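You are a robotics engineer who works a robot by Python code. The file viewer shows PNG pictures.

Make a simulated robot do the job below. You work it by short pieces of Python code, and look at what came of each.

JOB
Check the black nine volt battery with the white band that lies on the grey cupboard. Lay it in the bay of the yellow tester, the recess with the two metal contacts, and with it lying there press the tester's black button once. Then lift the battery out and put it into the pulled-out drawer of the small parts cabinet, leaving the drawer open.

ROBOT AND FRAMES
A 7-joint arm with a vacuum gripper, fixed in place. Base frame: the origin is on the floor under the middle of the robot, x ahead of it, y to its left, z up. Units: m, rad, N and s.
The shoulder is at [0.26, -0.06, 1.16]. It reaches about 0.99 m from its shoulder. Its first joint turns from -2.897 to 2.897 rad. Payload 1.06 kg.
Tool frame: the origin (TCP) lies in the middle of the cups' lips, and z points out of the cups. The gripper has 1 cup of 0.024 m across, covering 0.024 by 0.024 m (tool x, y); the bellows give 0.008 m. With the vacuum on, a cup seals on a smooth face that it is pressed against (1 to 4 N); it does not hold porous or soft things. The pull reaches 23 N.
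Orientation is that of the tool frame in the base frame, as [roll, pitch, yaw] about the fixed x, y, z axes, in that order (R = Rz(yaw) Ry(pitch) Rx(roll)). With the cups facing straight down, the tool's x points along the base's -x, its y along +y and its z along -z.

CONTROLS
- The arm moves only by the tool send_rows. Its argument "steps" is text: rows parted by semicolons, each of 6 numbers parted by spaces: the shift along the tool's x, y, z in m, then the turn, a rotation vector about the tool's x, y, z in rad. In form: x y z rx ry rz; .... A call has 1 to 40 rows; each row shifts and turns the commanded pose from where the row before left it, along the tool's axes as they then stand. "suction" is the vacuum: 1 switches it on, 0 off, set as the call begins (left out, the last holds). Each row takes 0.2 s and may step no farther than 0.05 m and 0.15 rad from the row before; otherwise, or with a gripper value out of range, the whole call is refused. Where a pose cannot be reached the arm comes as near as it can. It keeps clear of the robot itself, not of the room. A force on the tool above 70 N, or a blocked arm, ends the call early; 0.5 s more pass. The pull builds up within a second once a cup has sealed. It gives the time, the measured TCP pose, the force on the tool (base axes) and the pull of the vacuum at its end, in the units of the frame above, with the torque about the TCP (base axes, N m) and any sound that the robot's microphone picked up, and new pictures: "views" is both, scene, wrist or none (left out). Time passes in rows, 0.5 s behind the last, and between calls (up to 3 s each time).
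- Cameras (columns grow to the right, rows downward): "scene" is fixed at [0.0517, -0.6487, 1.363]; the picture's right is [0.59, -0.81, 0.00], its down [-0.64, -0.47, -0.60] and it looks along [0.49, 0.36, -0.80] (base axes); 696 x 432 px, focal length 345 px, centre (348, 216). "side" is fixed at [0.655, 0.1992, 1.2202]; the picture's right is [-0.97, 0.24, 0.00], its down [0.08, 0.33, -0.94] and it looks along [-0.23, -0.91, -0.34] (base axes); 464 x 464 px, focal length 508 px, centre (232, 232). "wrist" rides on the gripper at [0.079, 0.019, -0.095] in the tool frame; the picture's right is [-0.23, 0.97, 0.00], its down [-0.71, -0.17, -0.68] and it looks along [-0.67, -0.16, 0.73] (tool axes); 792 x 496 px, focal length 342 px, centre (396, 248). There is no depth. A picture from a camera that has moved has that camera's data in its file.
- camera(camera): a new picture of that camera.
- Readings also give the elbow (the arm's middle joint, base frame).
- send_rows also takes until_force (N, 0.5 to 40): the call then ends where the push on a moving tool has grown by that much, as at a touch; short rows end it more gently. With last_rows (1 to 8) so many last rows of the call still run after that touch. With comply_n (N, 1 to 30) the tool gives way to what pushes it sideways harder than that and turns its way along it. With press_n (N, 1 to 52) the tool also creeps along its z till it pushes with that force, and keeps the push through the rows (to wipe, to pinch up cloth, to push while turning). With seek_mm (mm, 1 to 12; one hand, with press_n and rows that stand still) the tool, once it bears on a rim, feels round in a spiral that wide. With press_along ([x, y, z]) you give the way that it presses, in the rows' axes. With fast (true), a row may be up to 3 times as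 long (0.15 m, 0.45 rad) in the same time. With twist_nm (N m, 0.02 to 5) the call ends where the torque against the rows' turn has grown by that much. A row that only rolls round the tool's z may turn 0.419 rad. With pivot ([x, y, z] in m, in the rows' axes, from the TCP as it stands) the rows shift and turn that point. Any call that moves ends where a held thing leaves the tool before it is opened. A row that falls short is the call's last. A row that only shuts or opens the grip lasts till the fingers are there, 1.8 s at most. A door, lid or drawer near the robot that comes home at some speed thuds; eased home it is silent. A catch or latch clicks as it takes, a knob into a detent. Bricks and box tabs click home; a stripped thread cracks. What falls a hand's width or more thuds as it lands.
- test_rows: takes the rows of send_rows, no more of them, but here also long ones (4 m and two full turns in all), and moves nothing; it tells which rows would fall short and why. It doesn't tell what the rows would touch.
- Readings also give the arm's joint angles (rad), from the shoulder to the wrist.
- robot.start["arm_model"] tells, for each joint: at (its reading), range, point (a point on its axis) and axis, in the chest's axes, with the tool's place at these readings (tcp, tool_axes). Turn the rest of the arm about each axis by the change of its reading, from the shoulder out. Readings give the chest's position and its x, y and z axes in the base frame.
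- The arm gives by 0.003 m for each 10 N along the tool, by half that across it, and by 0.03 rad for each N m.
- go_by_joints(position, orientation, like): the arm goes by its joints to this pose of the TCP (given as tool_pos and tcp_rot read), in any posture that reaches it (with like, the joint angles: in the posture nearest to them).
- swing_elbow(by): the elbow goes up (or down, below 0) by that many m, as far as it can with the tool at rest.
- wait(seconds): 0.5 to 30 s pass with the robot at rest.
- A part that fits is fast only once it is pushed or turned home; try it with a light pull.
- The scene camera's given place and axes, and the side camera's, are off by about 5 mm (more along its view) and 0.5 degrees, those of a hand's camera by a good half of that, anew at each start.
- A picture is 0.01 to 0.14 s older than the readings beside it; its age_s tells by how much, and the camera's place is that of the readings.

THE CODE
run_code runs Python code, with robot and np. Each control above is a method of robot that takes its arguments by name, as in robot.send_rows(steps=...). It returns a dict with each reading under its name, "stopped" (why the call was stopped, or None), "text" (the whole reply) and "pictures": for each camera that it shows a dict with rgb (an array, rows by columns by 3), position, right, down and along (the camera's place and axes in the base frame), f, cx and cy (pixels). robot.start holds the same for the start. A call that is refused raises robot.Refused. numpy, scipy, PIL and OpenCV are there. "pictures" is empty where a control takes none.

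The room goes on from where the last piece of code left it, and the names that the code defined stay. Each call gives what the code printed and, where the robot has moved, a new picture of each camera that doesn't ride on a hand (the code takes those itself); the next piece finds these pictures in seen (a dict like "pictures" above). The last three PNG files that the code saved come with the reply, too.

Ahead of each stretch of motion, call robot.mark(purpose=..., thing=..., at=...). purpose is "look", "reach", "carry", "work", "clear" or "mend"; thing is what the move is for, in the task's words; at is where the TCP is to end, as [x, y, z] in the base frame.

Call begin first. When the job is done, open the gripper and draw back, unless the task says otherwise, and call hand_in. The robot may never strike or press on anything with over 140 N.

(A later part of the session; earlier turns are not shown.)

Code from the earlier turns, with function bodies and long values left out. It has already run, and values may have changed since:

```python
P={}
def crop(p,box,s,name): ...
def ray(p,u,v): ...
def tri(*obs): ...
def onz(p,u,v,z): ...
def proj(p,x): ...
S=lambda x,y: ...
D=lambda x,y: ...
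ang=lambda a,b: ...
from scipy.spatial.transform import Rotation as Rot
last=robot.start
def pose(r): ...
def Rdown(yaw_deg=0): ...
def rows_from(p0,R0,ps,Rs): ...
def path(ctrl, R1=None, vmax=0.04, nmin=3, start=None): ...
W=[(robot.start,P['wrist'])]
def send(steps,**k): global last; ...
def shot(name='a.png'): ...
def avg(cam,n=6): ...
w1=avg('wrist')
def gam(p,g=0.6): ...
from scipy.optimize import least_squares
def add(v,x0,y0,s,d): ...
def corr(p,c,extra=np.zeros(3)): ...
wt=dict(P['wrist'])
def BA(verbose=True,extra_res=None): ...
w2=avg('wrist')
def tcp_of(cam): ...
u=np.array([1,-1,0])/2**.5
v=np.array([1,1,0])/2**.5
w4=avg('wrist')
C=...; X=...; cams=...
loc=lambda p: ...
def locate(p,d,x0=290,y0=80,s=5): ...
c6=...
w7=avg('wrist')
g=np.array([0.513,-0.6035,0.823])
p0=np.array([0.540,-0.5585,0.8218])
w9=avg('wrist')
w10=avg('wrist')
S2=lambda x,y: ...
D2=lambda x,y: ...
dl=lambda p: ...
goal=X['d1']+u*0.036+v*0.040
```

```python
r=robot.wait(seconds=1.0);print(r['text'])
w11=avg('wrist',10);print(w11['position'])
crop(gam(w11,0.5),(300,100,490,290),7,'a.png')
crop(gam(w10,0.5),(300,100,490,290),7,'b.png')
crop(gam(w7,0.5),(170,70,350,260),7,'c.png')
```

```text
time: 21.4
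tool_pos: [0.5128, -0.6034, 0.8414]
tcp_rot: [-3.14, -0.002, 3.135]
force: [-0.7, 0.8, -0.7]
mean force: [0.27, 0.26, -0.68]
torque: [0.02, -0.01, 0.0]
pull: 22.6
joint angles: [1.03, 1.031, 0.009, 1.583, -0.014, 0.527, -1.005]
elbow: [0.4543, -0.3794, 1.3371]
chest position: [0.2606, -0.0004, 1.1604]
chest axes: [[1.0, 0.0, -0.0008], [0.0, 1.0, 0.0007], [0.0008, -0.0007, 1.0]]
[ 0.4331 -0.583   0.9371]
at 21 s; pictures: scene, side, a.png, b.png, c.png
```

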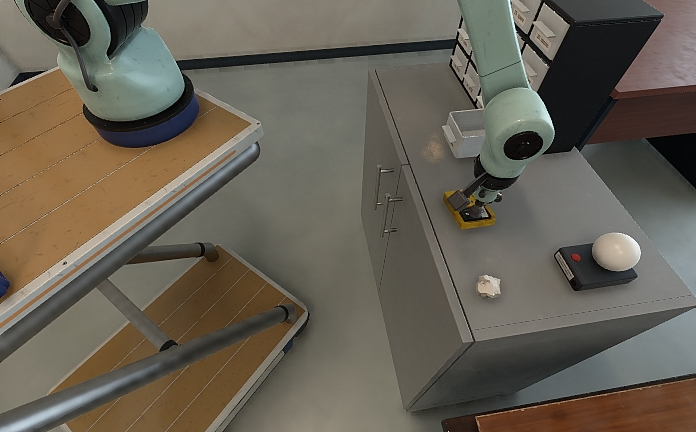

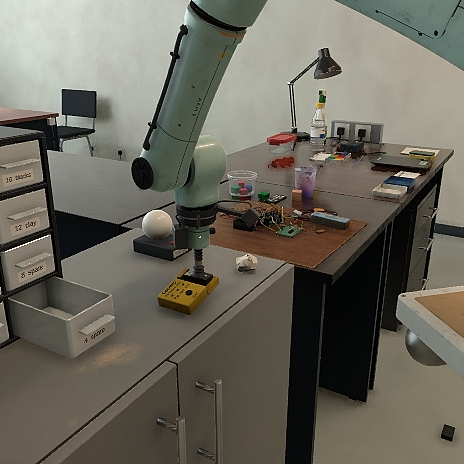

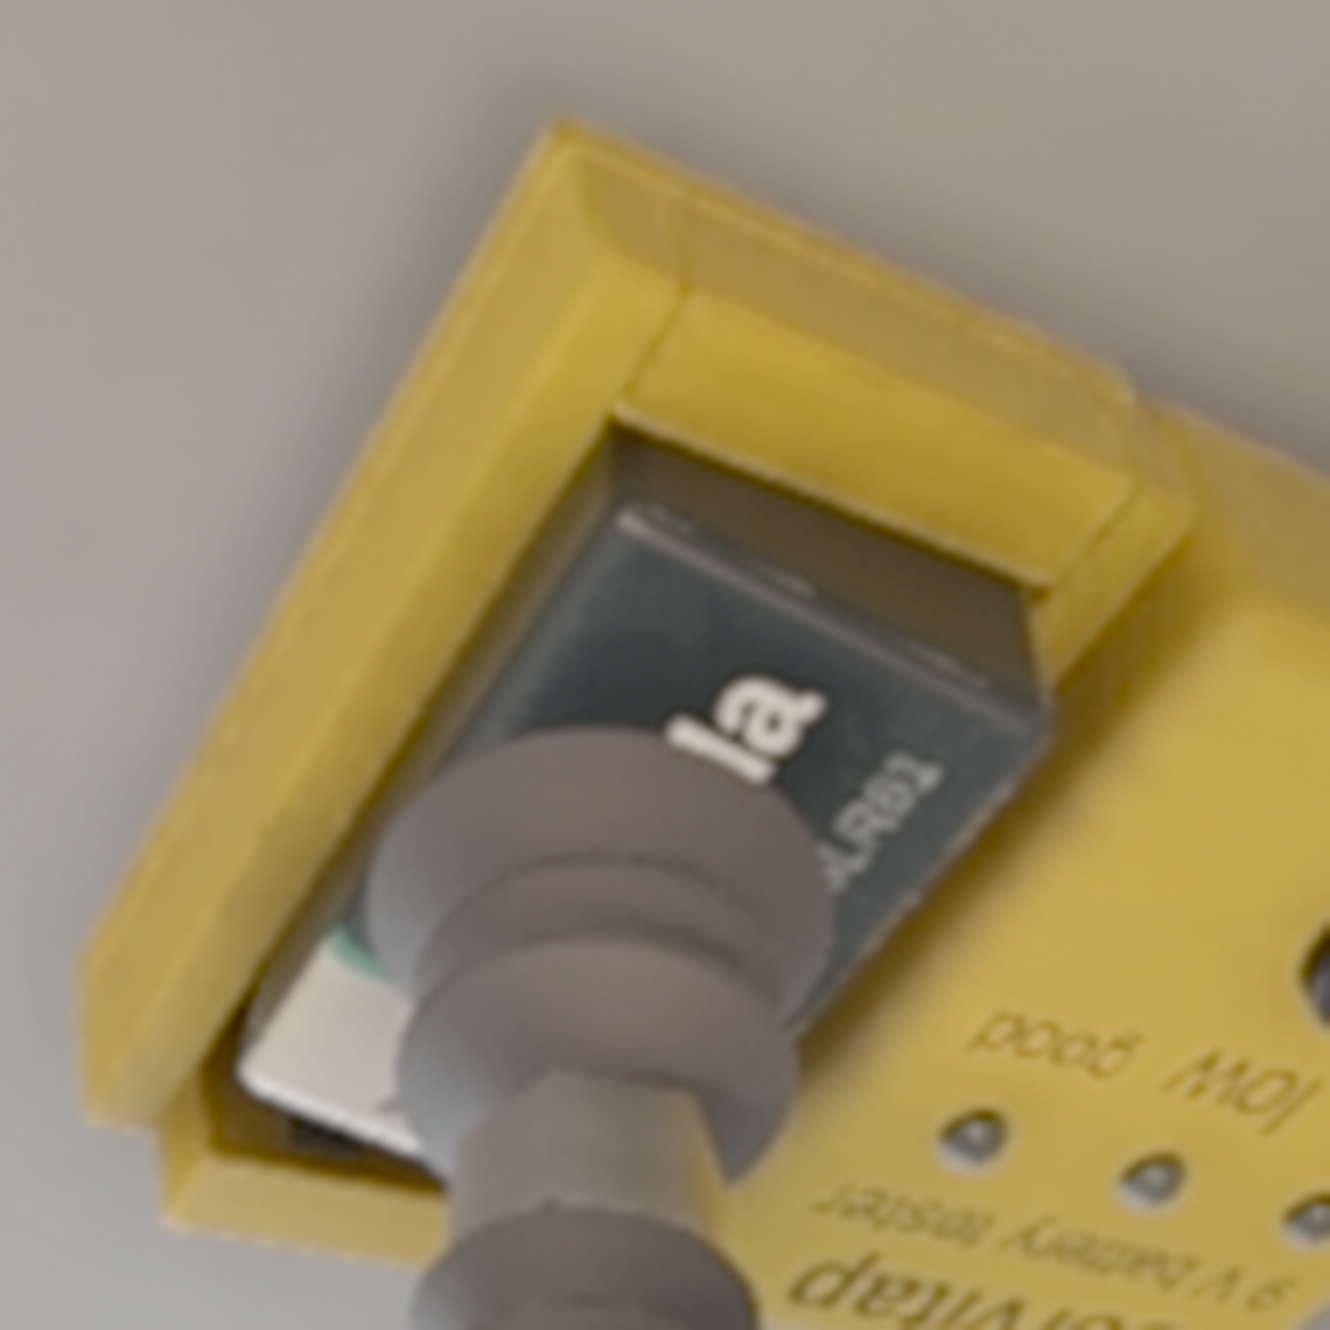

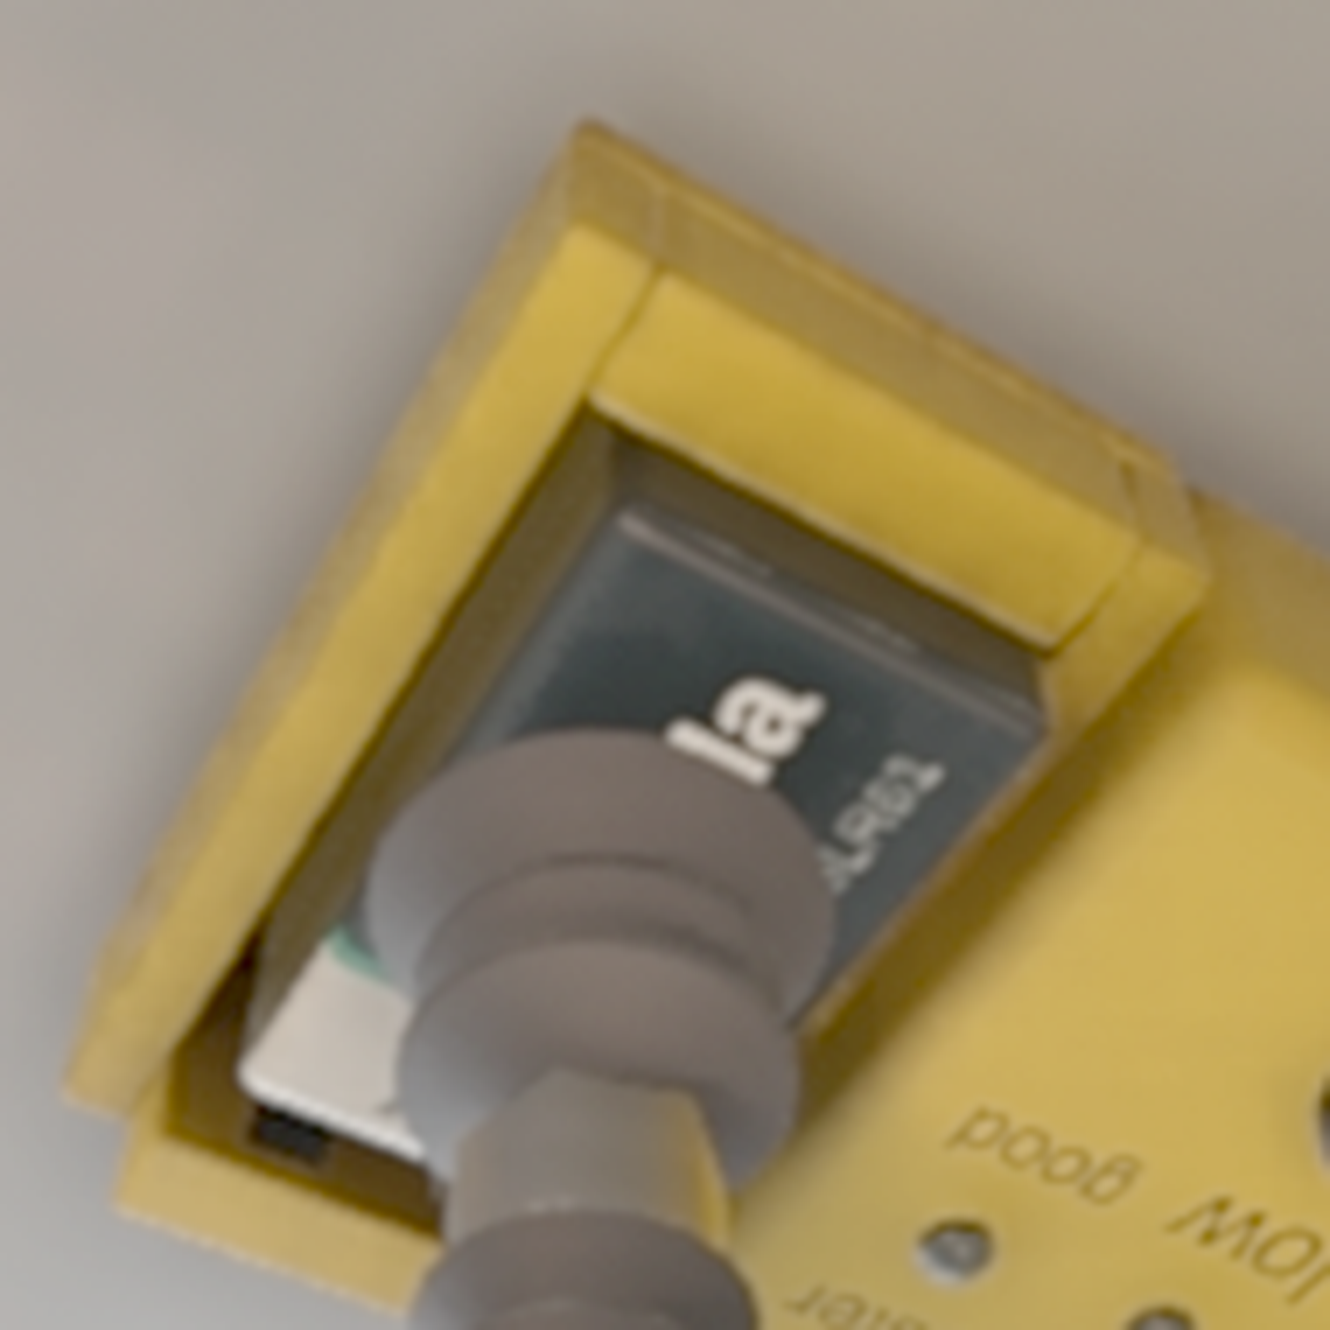

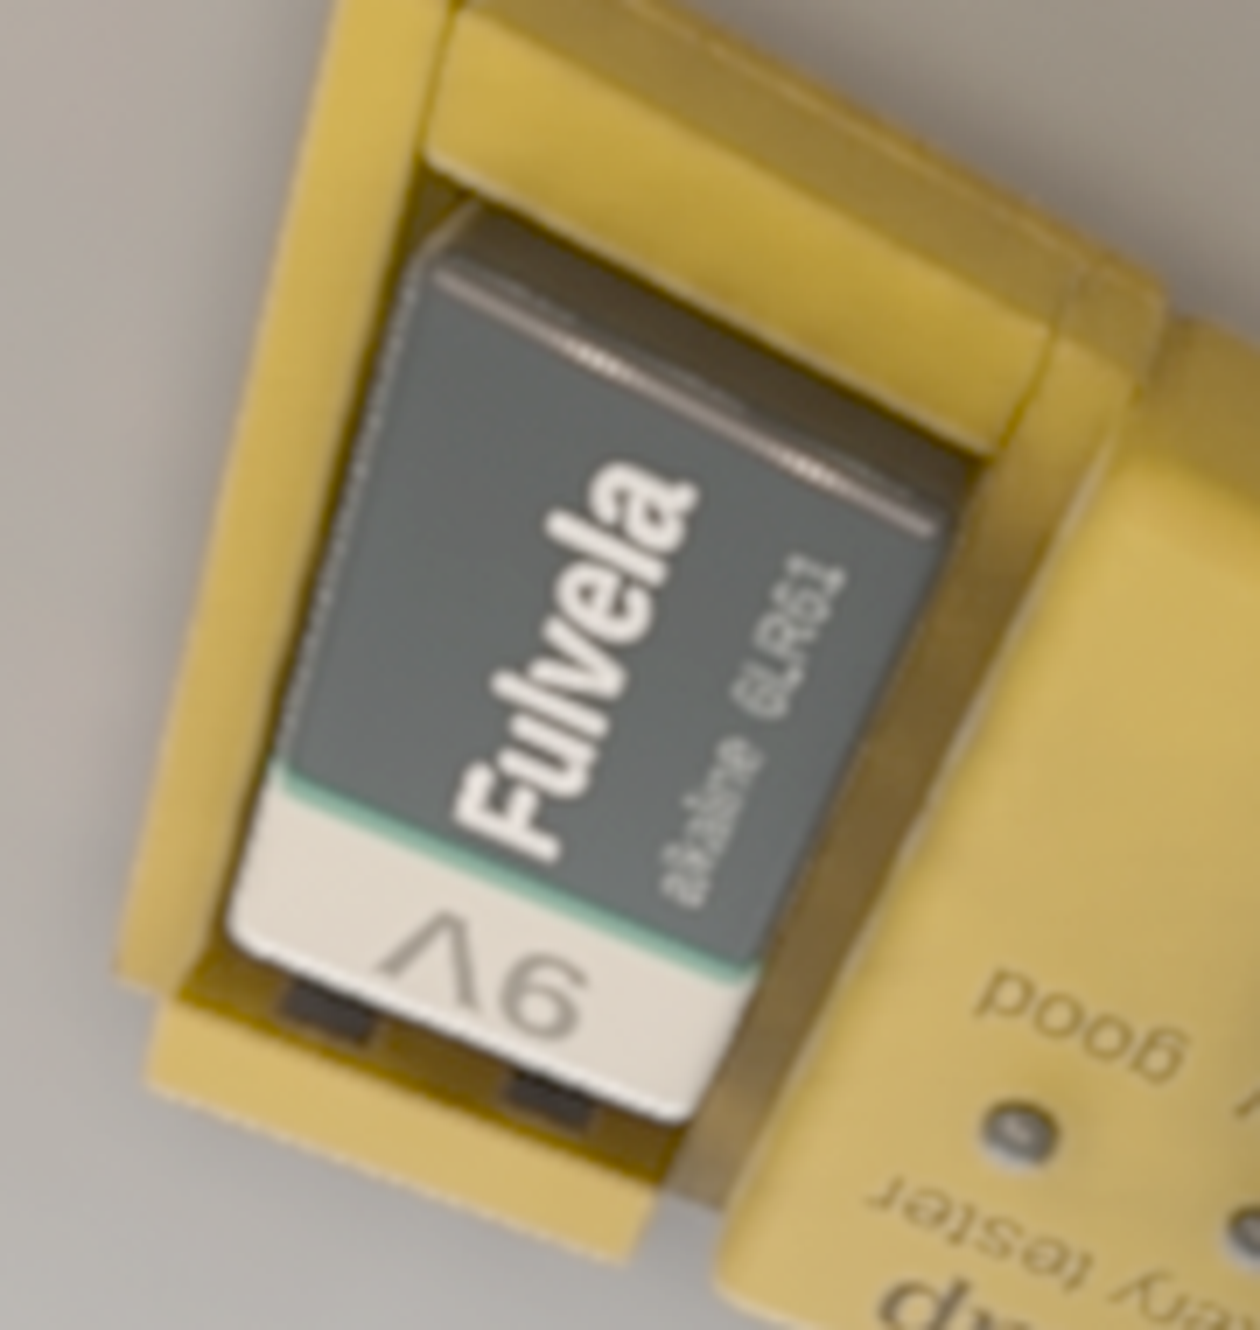

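```python
q=corr(wt,C['wrist'])
def relpose(pts,init):
    # camera pose in the tester's own (first) frame
    def mk(e): return corr(init,np.r_[0,0,0,e[3:]],e[:3])
    f=lambda e:np.concatenate([(proj(mk(e),X[n])-xy)/0.4 for n,xy in pts.items()])
    r=least_squares(f,np.zeros(6),x_scale=.001);c=mk(r.x)
    M=np.array([c['right'],c['down'],c['along']]).T@np.array([q['right'],q['down'],q['along']])
    t=c['position']-M@q['position']
    w=(Rot.from_matrix(M)*Rdown(0).inv()).as_rotvec(degrees=True)
    print('cost',round(r.cost,1),'tcp in tester',loc(t),'rot u,v,z',np.round([w@u,w@v,w[2]],2))
    return M,t
px=lambda d,x0,y0,s:{n:np.array([x0+x/s,y0+y/s]) for n,(x,y) in d.items()}
p11=px(dict(i1=(612,408),i2=(1051,588),s1=(688,287),s2=(1140,483),o1=(606,248),o2=(85,1116),e1=(164,1224),l1=(976,1140),l2=(1153,1183)),300,100,7)
p11.update(px(dict(l3=(792,781),btn=(842,636),t1=(1100,574),t2=(730,889)),290,80,4))
p10=px(dict(i1=(588,395),i2=(1055,650),s1=(663,268),s2=(1143,541),o1=(577,220),o2=(58,1096),e1=(114,1205),l1=(957,1252)),300,100,7)
p10.update(px(dict(l2=(931,583),l3=(986,606),btn=(1007.5,520.5),t1=(1163,505),t2=(955,664)),0,0,2))
bt={n:onz(q,*xy,0.0004) for n,xy in px(dict(b1=(1054,728),b3=(232,1078),b4=(620,500),g2=(324,938)),300,100,7).items()}
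for nm,pp in[('before lift',p10),('now',p11)]:
    print(nm);M,t=relpose(pp,c6)
    for n in bt:print(n,'top',loc(t+M@bt[n]),'bottom',loc(t+M@(bt[n]+[0,0,0.0163])))
print(w10['position'],w11['position'])
```

```text
before lift
cost 19.2 tcp in tester [0.0227 0.0136 0.8236] rot u,v,z [ 0.27  0.34 -0.82]
b1 top [0.0005 0.0271 0.8234] bottom [0.0004 0.0271 0.8071]
b3 top [0.0443 0.0016 0.823 ] bottom [0.0442 0.0016 0.8067]
b4 top [0.0005 0.0019 0.8233] bottom [0.0004 0.002  0.807 ]
g2 top [0.032  0.0016 0.8231] bottom [0.0319 0.0016 0.8068]
now
cost 12.0 tcp in tester [0.0226 0.0099 0.8264] rot u,v,z [13.07  0.38 -0.95]
b1 top [0.0004 0.0231 0.8292] bottom [0.0003 0.0268 0.8133]
b3 top [ 0.0441 -0.0018  0.8232] bottom [0.044  0.0019 0.8073]
b4 top [ 0.0003 -0.0014  0.8235] bottom [0.0002 0.0023 0.8076]
g2 top [ 0.0318 -0.0018  0.8232] bottom [0.0317 0.0019 0.8074]
[ 0.4329 -0.5832  0.9175] [ 0.4331 -0.583   0.9371]
at 21 s; pictures: none, as the robot has not moved
```

```python
p5=px(dict(i1=(505,293),i2=(812,475),s1=(556,207),s2=(872,403),o1=(500,174),o2=(127,782),e1=(163,855),btn=(1058,803),l1=(739,893),l2=(876,957),l3=(1005,1017),t2=(928,1171)),290,80,5)
p6=px(dict(i1=(471,366),i2=(800,550),s1=(526,276),s2=(866,474),o1=(466,242),o2=(82,868),e1=(121,946),btn=(1069,895),l1=(730,985),l2=(876,1049),l3=(1012,1108)),290,80,5)
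p9=px(dict(i1=(456,321),i2=(772,503),s1=(507,233),s2=(834,429),o1=(448,200),o2=(89,810),e1=(125,884),btn=(1027,831),l1=(707,921),l2=(847,984),l3=(977,1043),t2=(903,1197),t1=(1399,799)),290,80,5)
A=dict(b1=(801,611),b3=(213,856),b4=(499,448),g2=(277,760))
for nm,pp,bb,zz in[('mouth',p5,A,None),('seated',p6,A,None),('free',p9,dict(b1=(768,552),b3=(212,798),b4=(477,393),g2=(274,703)),0.8232)]:
    print(nm);M,t=relpose(pp,c6)
    for n,xy in px(bb,290,80,5).items():print(n,loc(t+M@onz(q,*xy,0.0004 if zz is None else t[2]-zz)))
# contact profile: edge points on the plane v = const
def onv(c,xy,vv):
    o,d=ray(c,*xy);return loc(o+d*((X['i1']+v*vv-o)@v)/(d@v))
for vv in(0.0165,0.0175,0.0185):print(vv,[onv(cams['w2'],(572+x/6,120+y/6),vv) for x,y in[(472,952),(463,858),(437,815)]],[onv(cams['w1'],(552+x/6,70+y/6),vv) for x,y in[(360,835),(357,770),(337,740)]])
for vv in(0.0235,0.0245,0.0255):print(vv,[onv(cams['w2'],(572+x/6,120+y/6),vv) for x,y in[(520,975),(508,878),(460,815)]])
crop(gam(w2,0.5),(600,230,680,300),14,'a.png')
crop(gam(w4,0.5),(305,180,365,240),16,'b.png')
crop(gam(w1,0.5),(570,165,640,230),15,'c.png')
```

```text
mouth
cost 6.6 tcp in tester [0.0245 0.0127 0.8348] rot u,v,z [-0.   -0.11 -0.01]
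b1 [0.0015 0.0253 0.8343]
b3 [0.0449 0.0001 0.8344]
b4 [0.0016 0.0007 0.8343]
g2 [0.0332 0.0001 0.8344]
seated
cost 13.1 tcp in tester [0.0236 0.0144 0.8236] rot u,v,z [-0.01  0.08 -0.27]
b1 [0.0007 0.0271 0.8233]
b3 [0.044  0.0018 0.8232]
b4 [0.0007 0.0025 0.8233]
g2 [0.0322 0.0018 0.8232]
free
cost 16.2 tcp in tester [0.0222 0.015  0.8319] rot u,v,z [ 0.14  0.11 -0.31]
b1 [0.0006 0.0269 0.8233]
b3 [0.0444 0.0019 0.8231]
b4 [0.0006 0.0021 0.8232]
g2 [0.0325 0.0019 0.8231]
0.0165 [array([0.0505, 0.0165, 0.8231]), array([0.0472, 0.0165, 0.816 ]), array([0.0468, 0.0165, 0.8117])] [array([0.0505, 0.0165, 0.823 ]), array([0.0474, 0.0165, 0.8164]), array([0.0472, 0.0165, 0.8119])]
0.0175 [array([0.0507, 0.0175, 0.8224]), array([0.0474, 0.0175, 0.8153]), array([0.047 , 0.0175, 0.811 ])] [array([0.0507, 0.0175, 0.822 ]), array([0.0476, 0.0175, 0.8155]), array([0.0473, 0.0175, 0.8108])]
0.0185 [array([0.051 , 0.0185, 0.8218]), array([0.0476, 0.0185, 0.8147]), array([0.0472, 0.0185, 0.8102])] [array([0.0509, 0.0185, 0.8211]), array([0.0478, 0.0185, 0.8145]), array([0.0475, 0.0185, 0.8098])]
0.0235 [array([0.0504, 0.0235, 0.8222]), array([0.0471, 0.0235, 0.8147]), array([0.047 , 0.0235, 0.8078])]
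0.0245 [array([0.0507, 0.0245, 0.8215]), array([0.0473, 0.0245, 0.814 ]), array([0.0472, 0.0245, 0.807 ])]
0.0255 [array([0.0509, 0.0255, 0.8209]), array([0.0475, 0.0255, 0.8134]), array([0.0474, 0.0255, 0.8063])]
at 21 s; pictures: a.png, b.png, c.png
```

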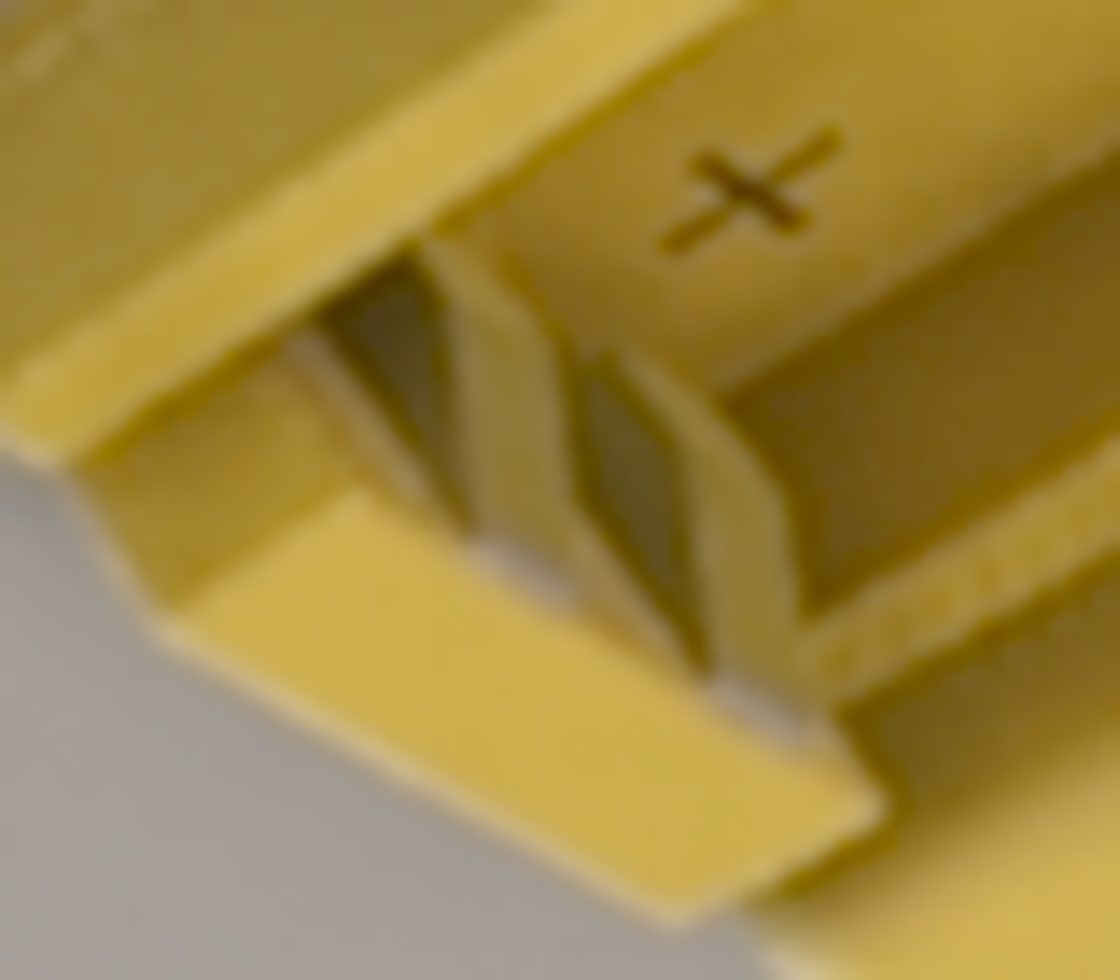

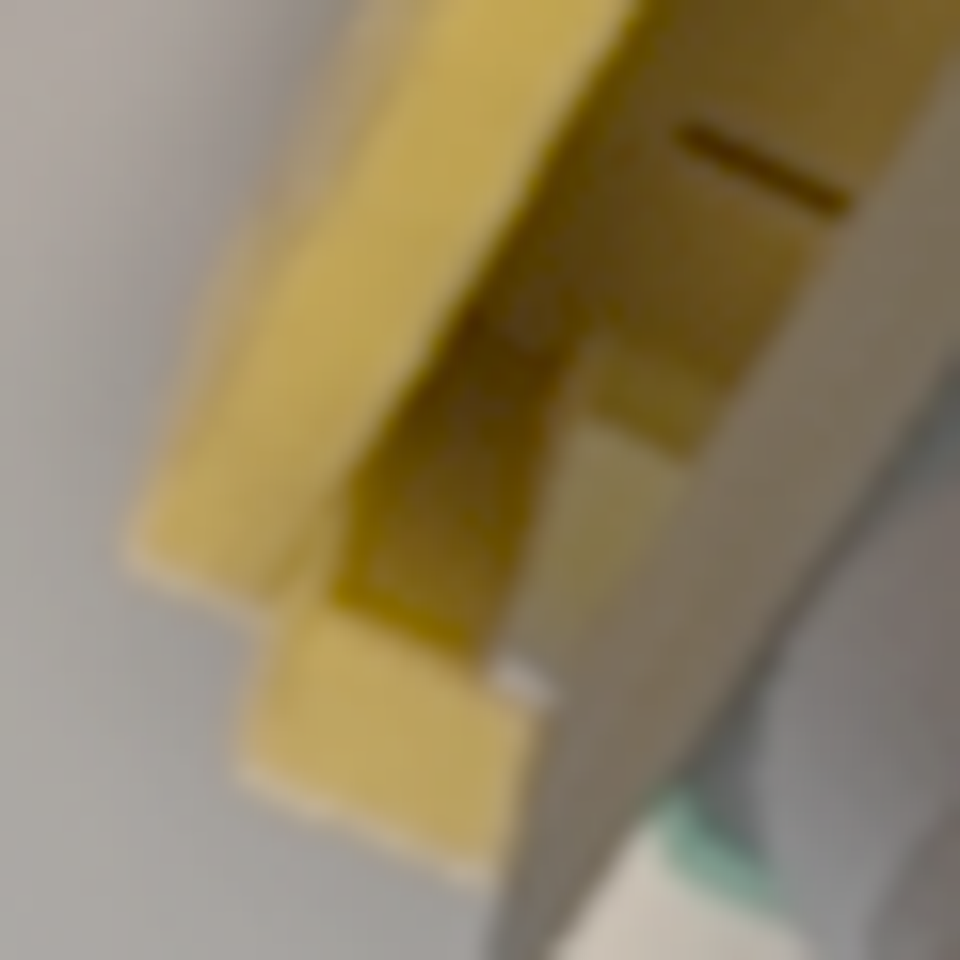

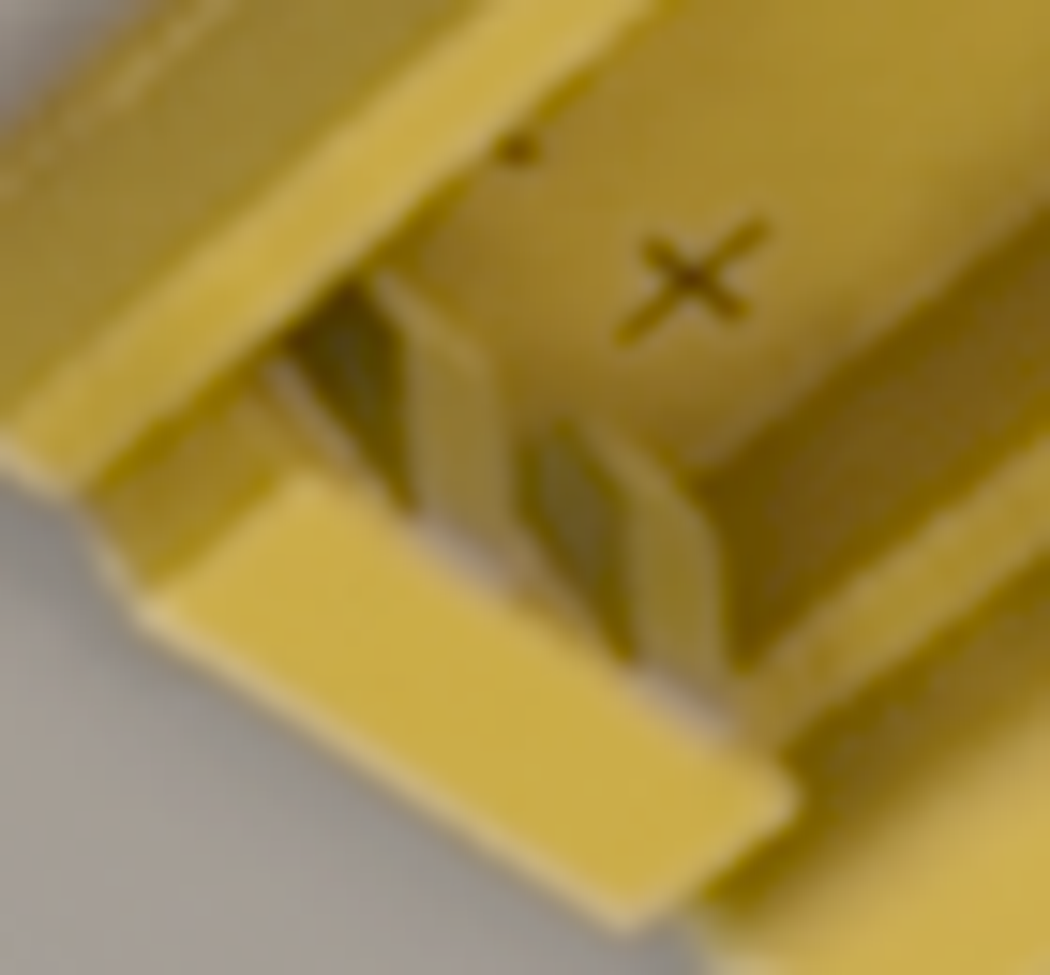

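```python
ps=[v*a+np.array([0,0,b]) for a,b in[(-0.0005,-0.002),(-0.0016,-0.005),(-0.0026,-0.008),(-0.0034,-0.011),(-0.0039,-0.013),(-0.0041,-0.014)]]
robot.mark(purpose='mend',thing='yellow tester',at=[float(x) for x in np.array(last['tool_pos'])+ps[-1]])
send(rows_from(np.zeros(3),Rdown(0),ps,[Rdown(0)]*len(ps)),until_force=2.5)
w12=avg('wrist',10);print(w12['position'])
crop(gam(w12,0.5),(290,90,600,340),5,'a.png')
crop(gam(avg('side')),(150,235,240,320),10,'b.png')
```

```text
time: 23.4
tool_pos: [0.5091, -0.6059, 0.8278]
tcp_rot: [-3.14, -0.002, 3.135]
force: [-1.2, 1.2, 0.8]
torque: [0.05, -0.03, -0.01]
pull: 22.8
joint angles: [1.037, 1.063, 0.01, 1.566, -0.019, 0.513, -1.007]
elbow: [0.4557, -0.3847, 1.3274]
joints allow a turn about the tool's z of: [4.712, -2.793]
chest position: [0.2606, -0.0003, 1.1604]
chest axes: [[1.0, 0.0, -0.0007], [0.0, 1.0, 0.0007], [0.0007, -0.0007, 1.0]]
[ 0.4304 -0.5874  0.9228]
at 23 s; pictures: scene, side, a.png, b.png
```

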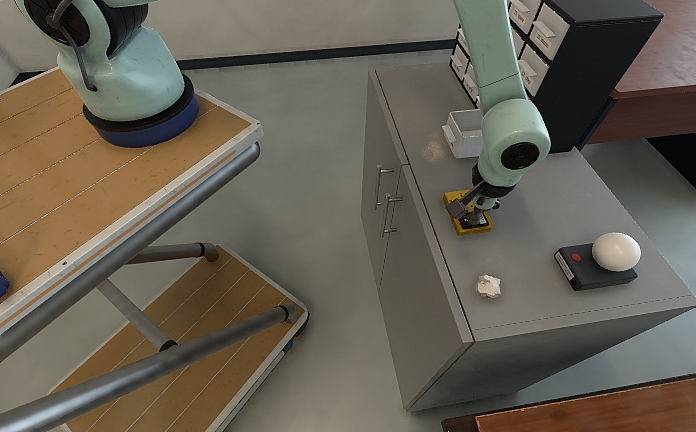

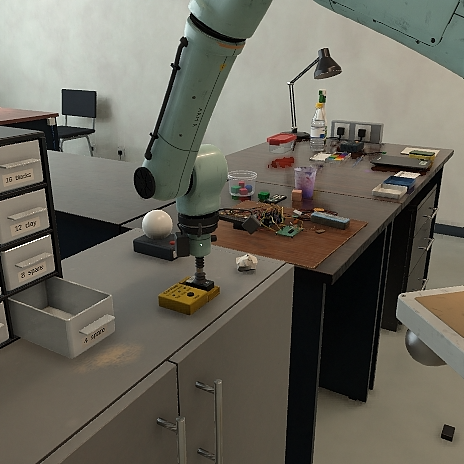

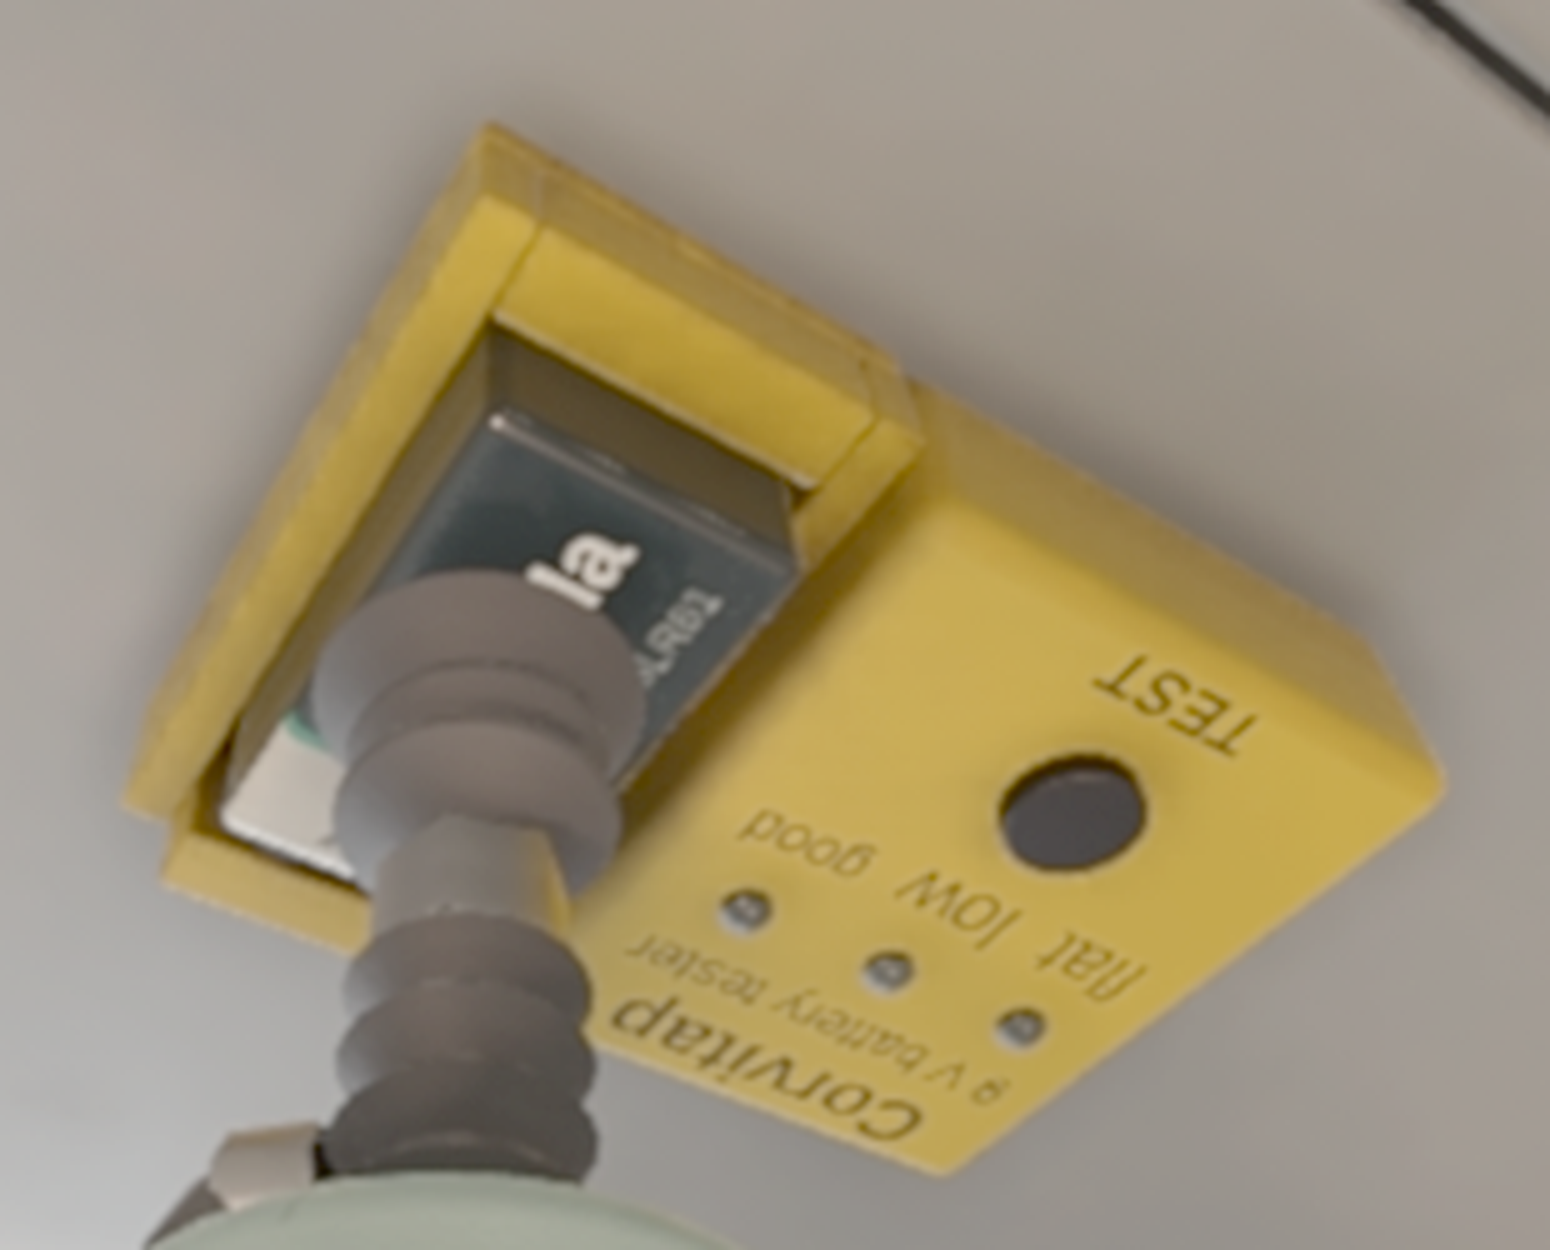

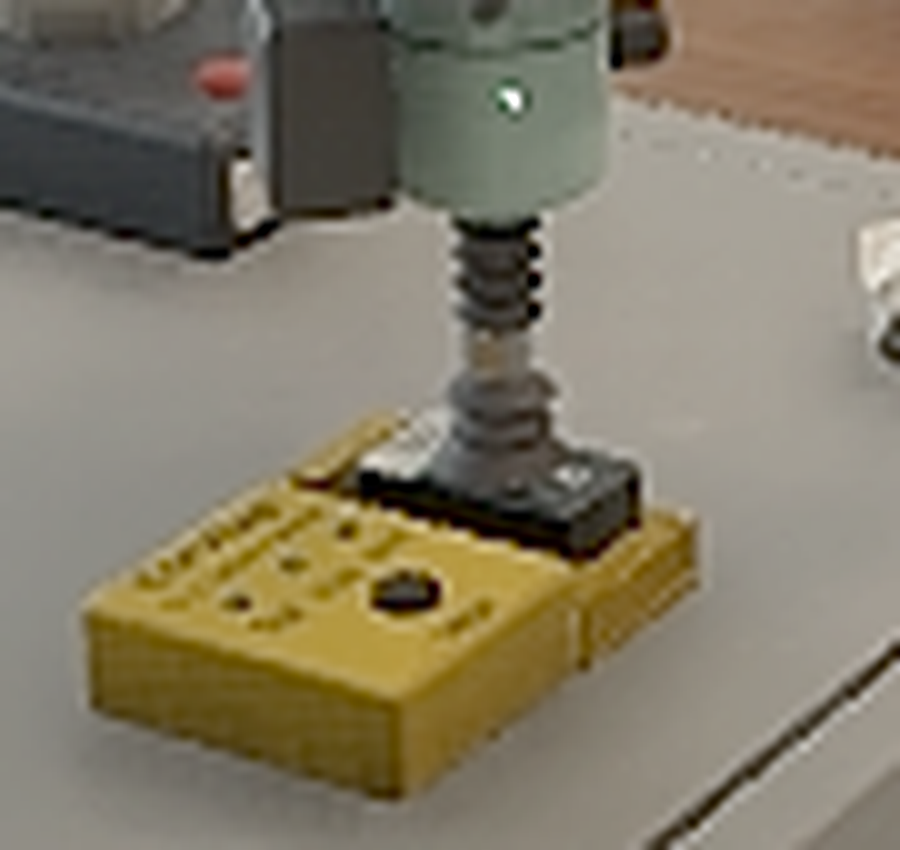

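```python
p12=px(dict(i1=(492,313),i2=(815,490),s1=(543,226),s2=(877,417),o1=(485,192),o2=(119,802),e1=(157,880),btn=(1074,817),l1=(748,912),l2=(891,973),l3=(1023,1030),t2=(948,1181),t1=(1458,784)),290,90,5)
M,t=relpose(p12,c6)
bt2={n:onz(q,*xy,0.0004) for n,xy in px(dict(b1=(803,571),b3=(216,820),b4=(492,408),g2=(281,720)),290,90,5).items()}
for n in bt2:print(n,'top',loc(t+M@bt2[n]),'bottom',loc(t+M@(bt2[n]+[0,0,0.0163])),bt2[n]-bt[n])
```

```text
cost 17.5 tcp in tester [0.0228 0.012  0.8277] rot u,v,z [ 0.18 -0.13 -1.14]
b1 top [0.0008 0.0256 0.8273] bottom [0.0008 0.0257 0.811 ] [-0.0001 -0.     -0.    ]
b3 top [ 0.0443 -0.0002  0.8273] bottom [ 0.0444 -0.0001  0.811 ] [-0.  0.  0.]
b4 top [0.0006 0.0004 0.8272] bottom [0.0007 0.0004 0.8109] [-0.     -0.0001  0.    ]
g2 top [ 0.032  -0.0001  0.8273] bottom [ 0.0321 -0.0001  0.811 ] [ 0. -0.  0.]
at 23 s; pictures: none, as the robot has not moved
```

```python
ps=[v*a+u*c+np.array([0,0,b]) for a,c,b in[(0.0009,0,0.0001),(0.0013,0.0001,0.0007),(0.0013,0.0003,0.002),(0.0013,0.0005,0.004),(0.0013,0.0007,0.007),(0.0013,0.0007,0.011)]]
robot.mark(purpose='mend',thing='black nine volt battery',at=[float(x) for x in np.array(last['tool_pos'])+ps[-1]])
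send(rows_from(np.zeros(3),Rdown(0),ps,[Rdown(0)]*len(ps)))
w13=avg('wrist',10);print(w13['position'])
crop(gam(w13,0.5),(290,90,600,340),5,'a.png')
crop(gam(avg('side')),(150,235,240,320),10,'b.png')
```

```text
time: 24.9
tool_pos: [0.5104, -0.6049, 0.8367]
tcp_rot: [-3.14, 0.0, 3.135]
force: [0.6, 0.0, -0.2]
torque: [-0.03, -0.01, 0.01]
pull: 22.3
joint angles: [1.033, 1.042, 0.01, 1.576, -0.017, 0.524, -1.005]
elbow: [0.4504, -0.3812, 1.3368]
joints allow a turn about the tool's z of: [4.712, -2.793]
chest position: [0.2606, -0.0003, 1.1604]
chest axes: [[1.0, 0.0, -0.0008], [0.0, 1.0, 0.0007], [0.0008, -0.0007, 1.0]]
[ 0.4318 -0.5856  0.9335]
at 25 s; pictures: scene, side, a.png, b.png
```

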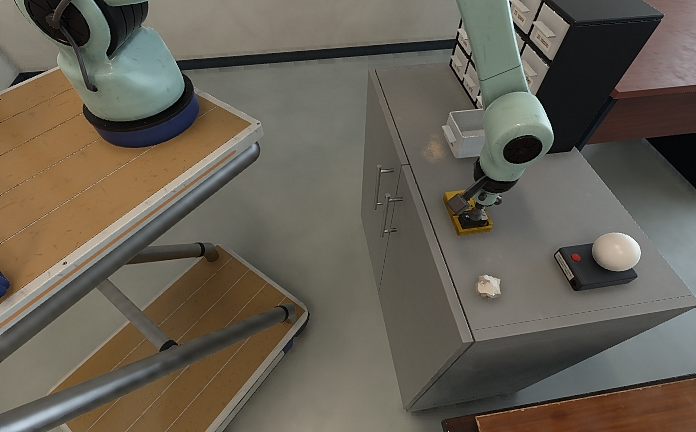

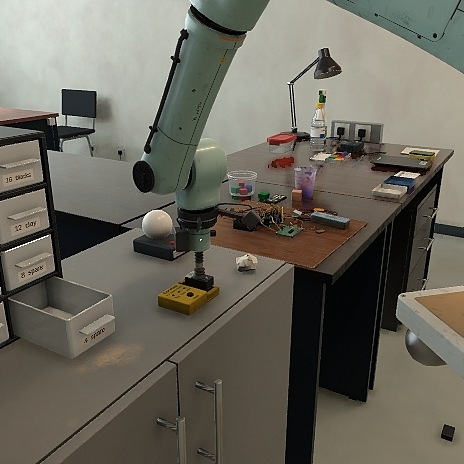

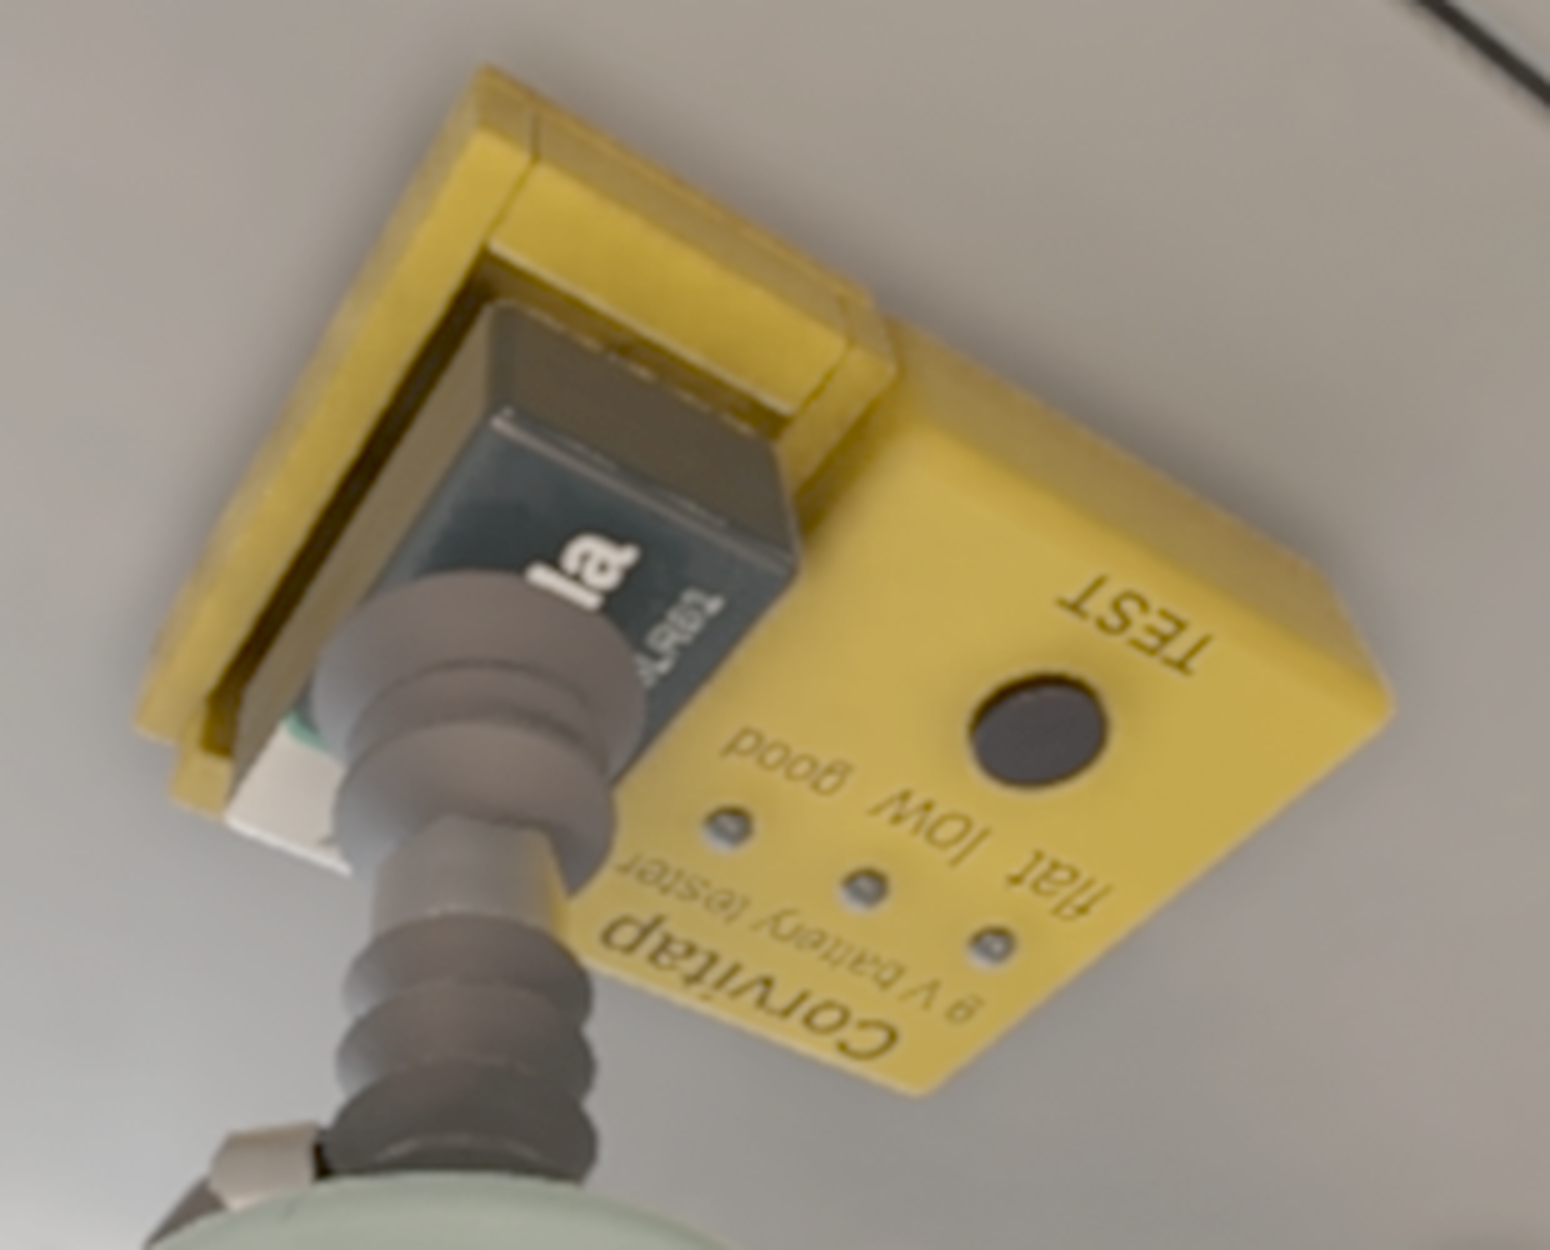

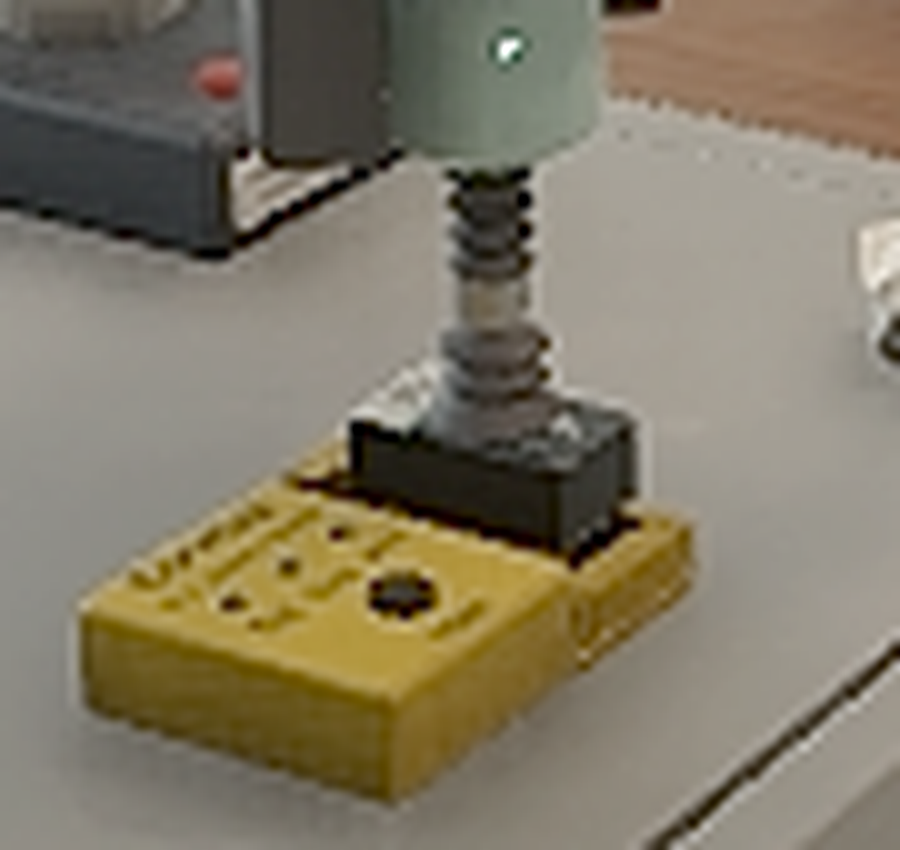

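```python
def rel(c,t): c=dict(c);c['position']=c['position']-np.array(t);return c
cA=rel(cams['D'],X['tcp0']);cB=rel(cams['D'],[0.5135,-0.6036,0.8228])
for a,b in[((365,947),(288,272)),((432,942),(415,265))]:print('box corner',tri((cA,344+a[0]/6,a[1]/6),(cB,150+b[0]/11,235+b[1]/11)))
p0=np.array([0.5108,-0.6050,0.8378]);R0=pose(last)[1]
top=np.array([goal[0],goal[1],0.893])
st=path([p0+[0,0,0.085],top+[-0.012,-0.003,0.08],top],vmax=0.035,start=(p0,R0))
p=p0.copy();ok=True
for row in st.split(';'):
    p=p+R0.apply([float(x) for x in row.split()[:3]]);k=dl(p);print(k)
    if -0.03<k[1]<0.022 and k[2]<0.905:ok=False
tr=robot.test_rows(steps=st)['text'];print(ok,tr)
if ok and 'every row' in tr:
    robot.mark(purpose='carry',thing='black nine volt battery',at=[float(x) for x in goal])
    send(st)
    w14=avg('wrist');crop(gam(w14),(0,0,792,496),2,'a.png')
    crop(gam(avg('side')),(0,90,200,380),4,'b.png')
    crop(gam(avg('scene')),(400,0,620,190),5,'c.png')
```

```text
box corner (array([0.0389, 0.0119, 0.0554]), [0.0007126120440355851, 0.0007126120440355995])
box corner (array([0.0194, 0.0112, 0.0548]), [4.360965654881665e-05, 4.3609656548887063e-05])
[-0.0352 -0.1785  0.8414]
[-0.0347 -0.1767  0.852 ]
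[-0.0325 -0.1699  0.8676]
[-0.0281 -0.1557  0.8851]
[-0.0215 -0.1347  0.9015]
[-0.0133 -0.1087  0.9153]
[-0.004  -0.0796  0.9256]
[ 0.0056 -0.0494  0.9318]
[ 0.015  -0.0203  0.9331]
[0.0235 0.0054 0.929 ]
[0.0302 0.025  0.9192]
[0.0341 0.0358 0.9065]
[0.0357 0.0394 0.8966]
[0.036 0.04  0.893]
True every row is in reach
time: 28.1
tool_pos: [0.7159, -0.4997, 0.8897]
tcp_rot: [-3.14, -0.002, 3.135]
force: [-0.2, -0.3, -1.7]
torque: [0.01, 0.0, 0.04]
pull: 22.9
joint angles: [0.661, 0.998, 0.002, 1.466, -0.003, 0.677, -0.651]
elbow: [0.5516, -0.2863, 1.3506]
joints allow a turn about the tool's z of: [4.189, -3.142]
chest position: [0.2607, -0.0001, 1.1604]
chest axes: [[1.0, 0.0001, -0.0009], [-0.0001, 1.0, 0.0006], [0.0009, -0.0006, 1.0]]
at 28 s; pictures: scene, side, a.png, b.png, c.png
```

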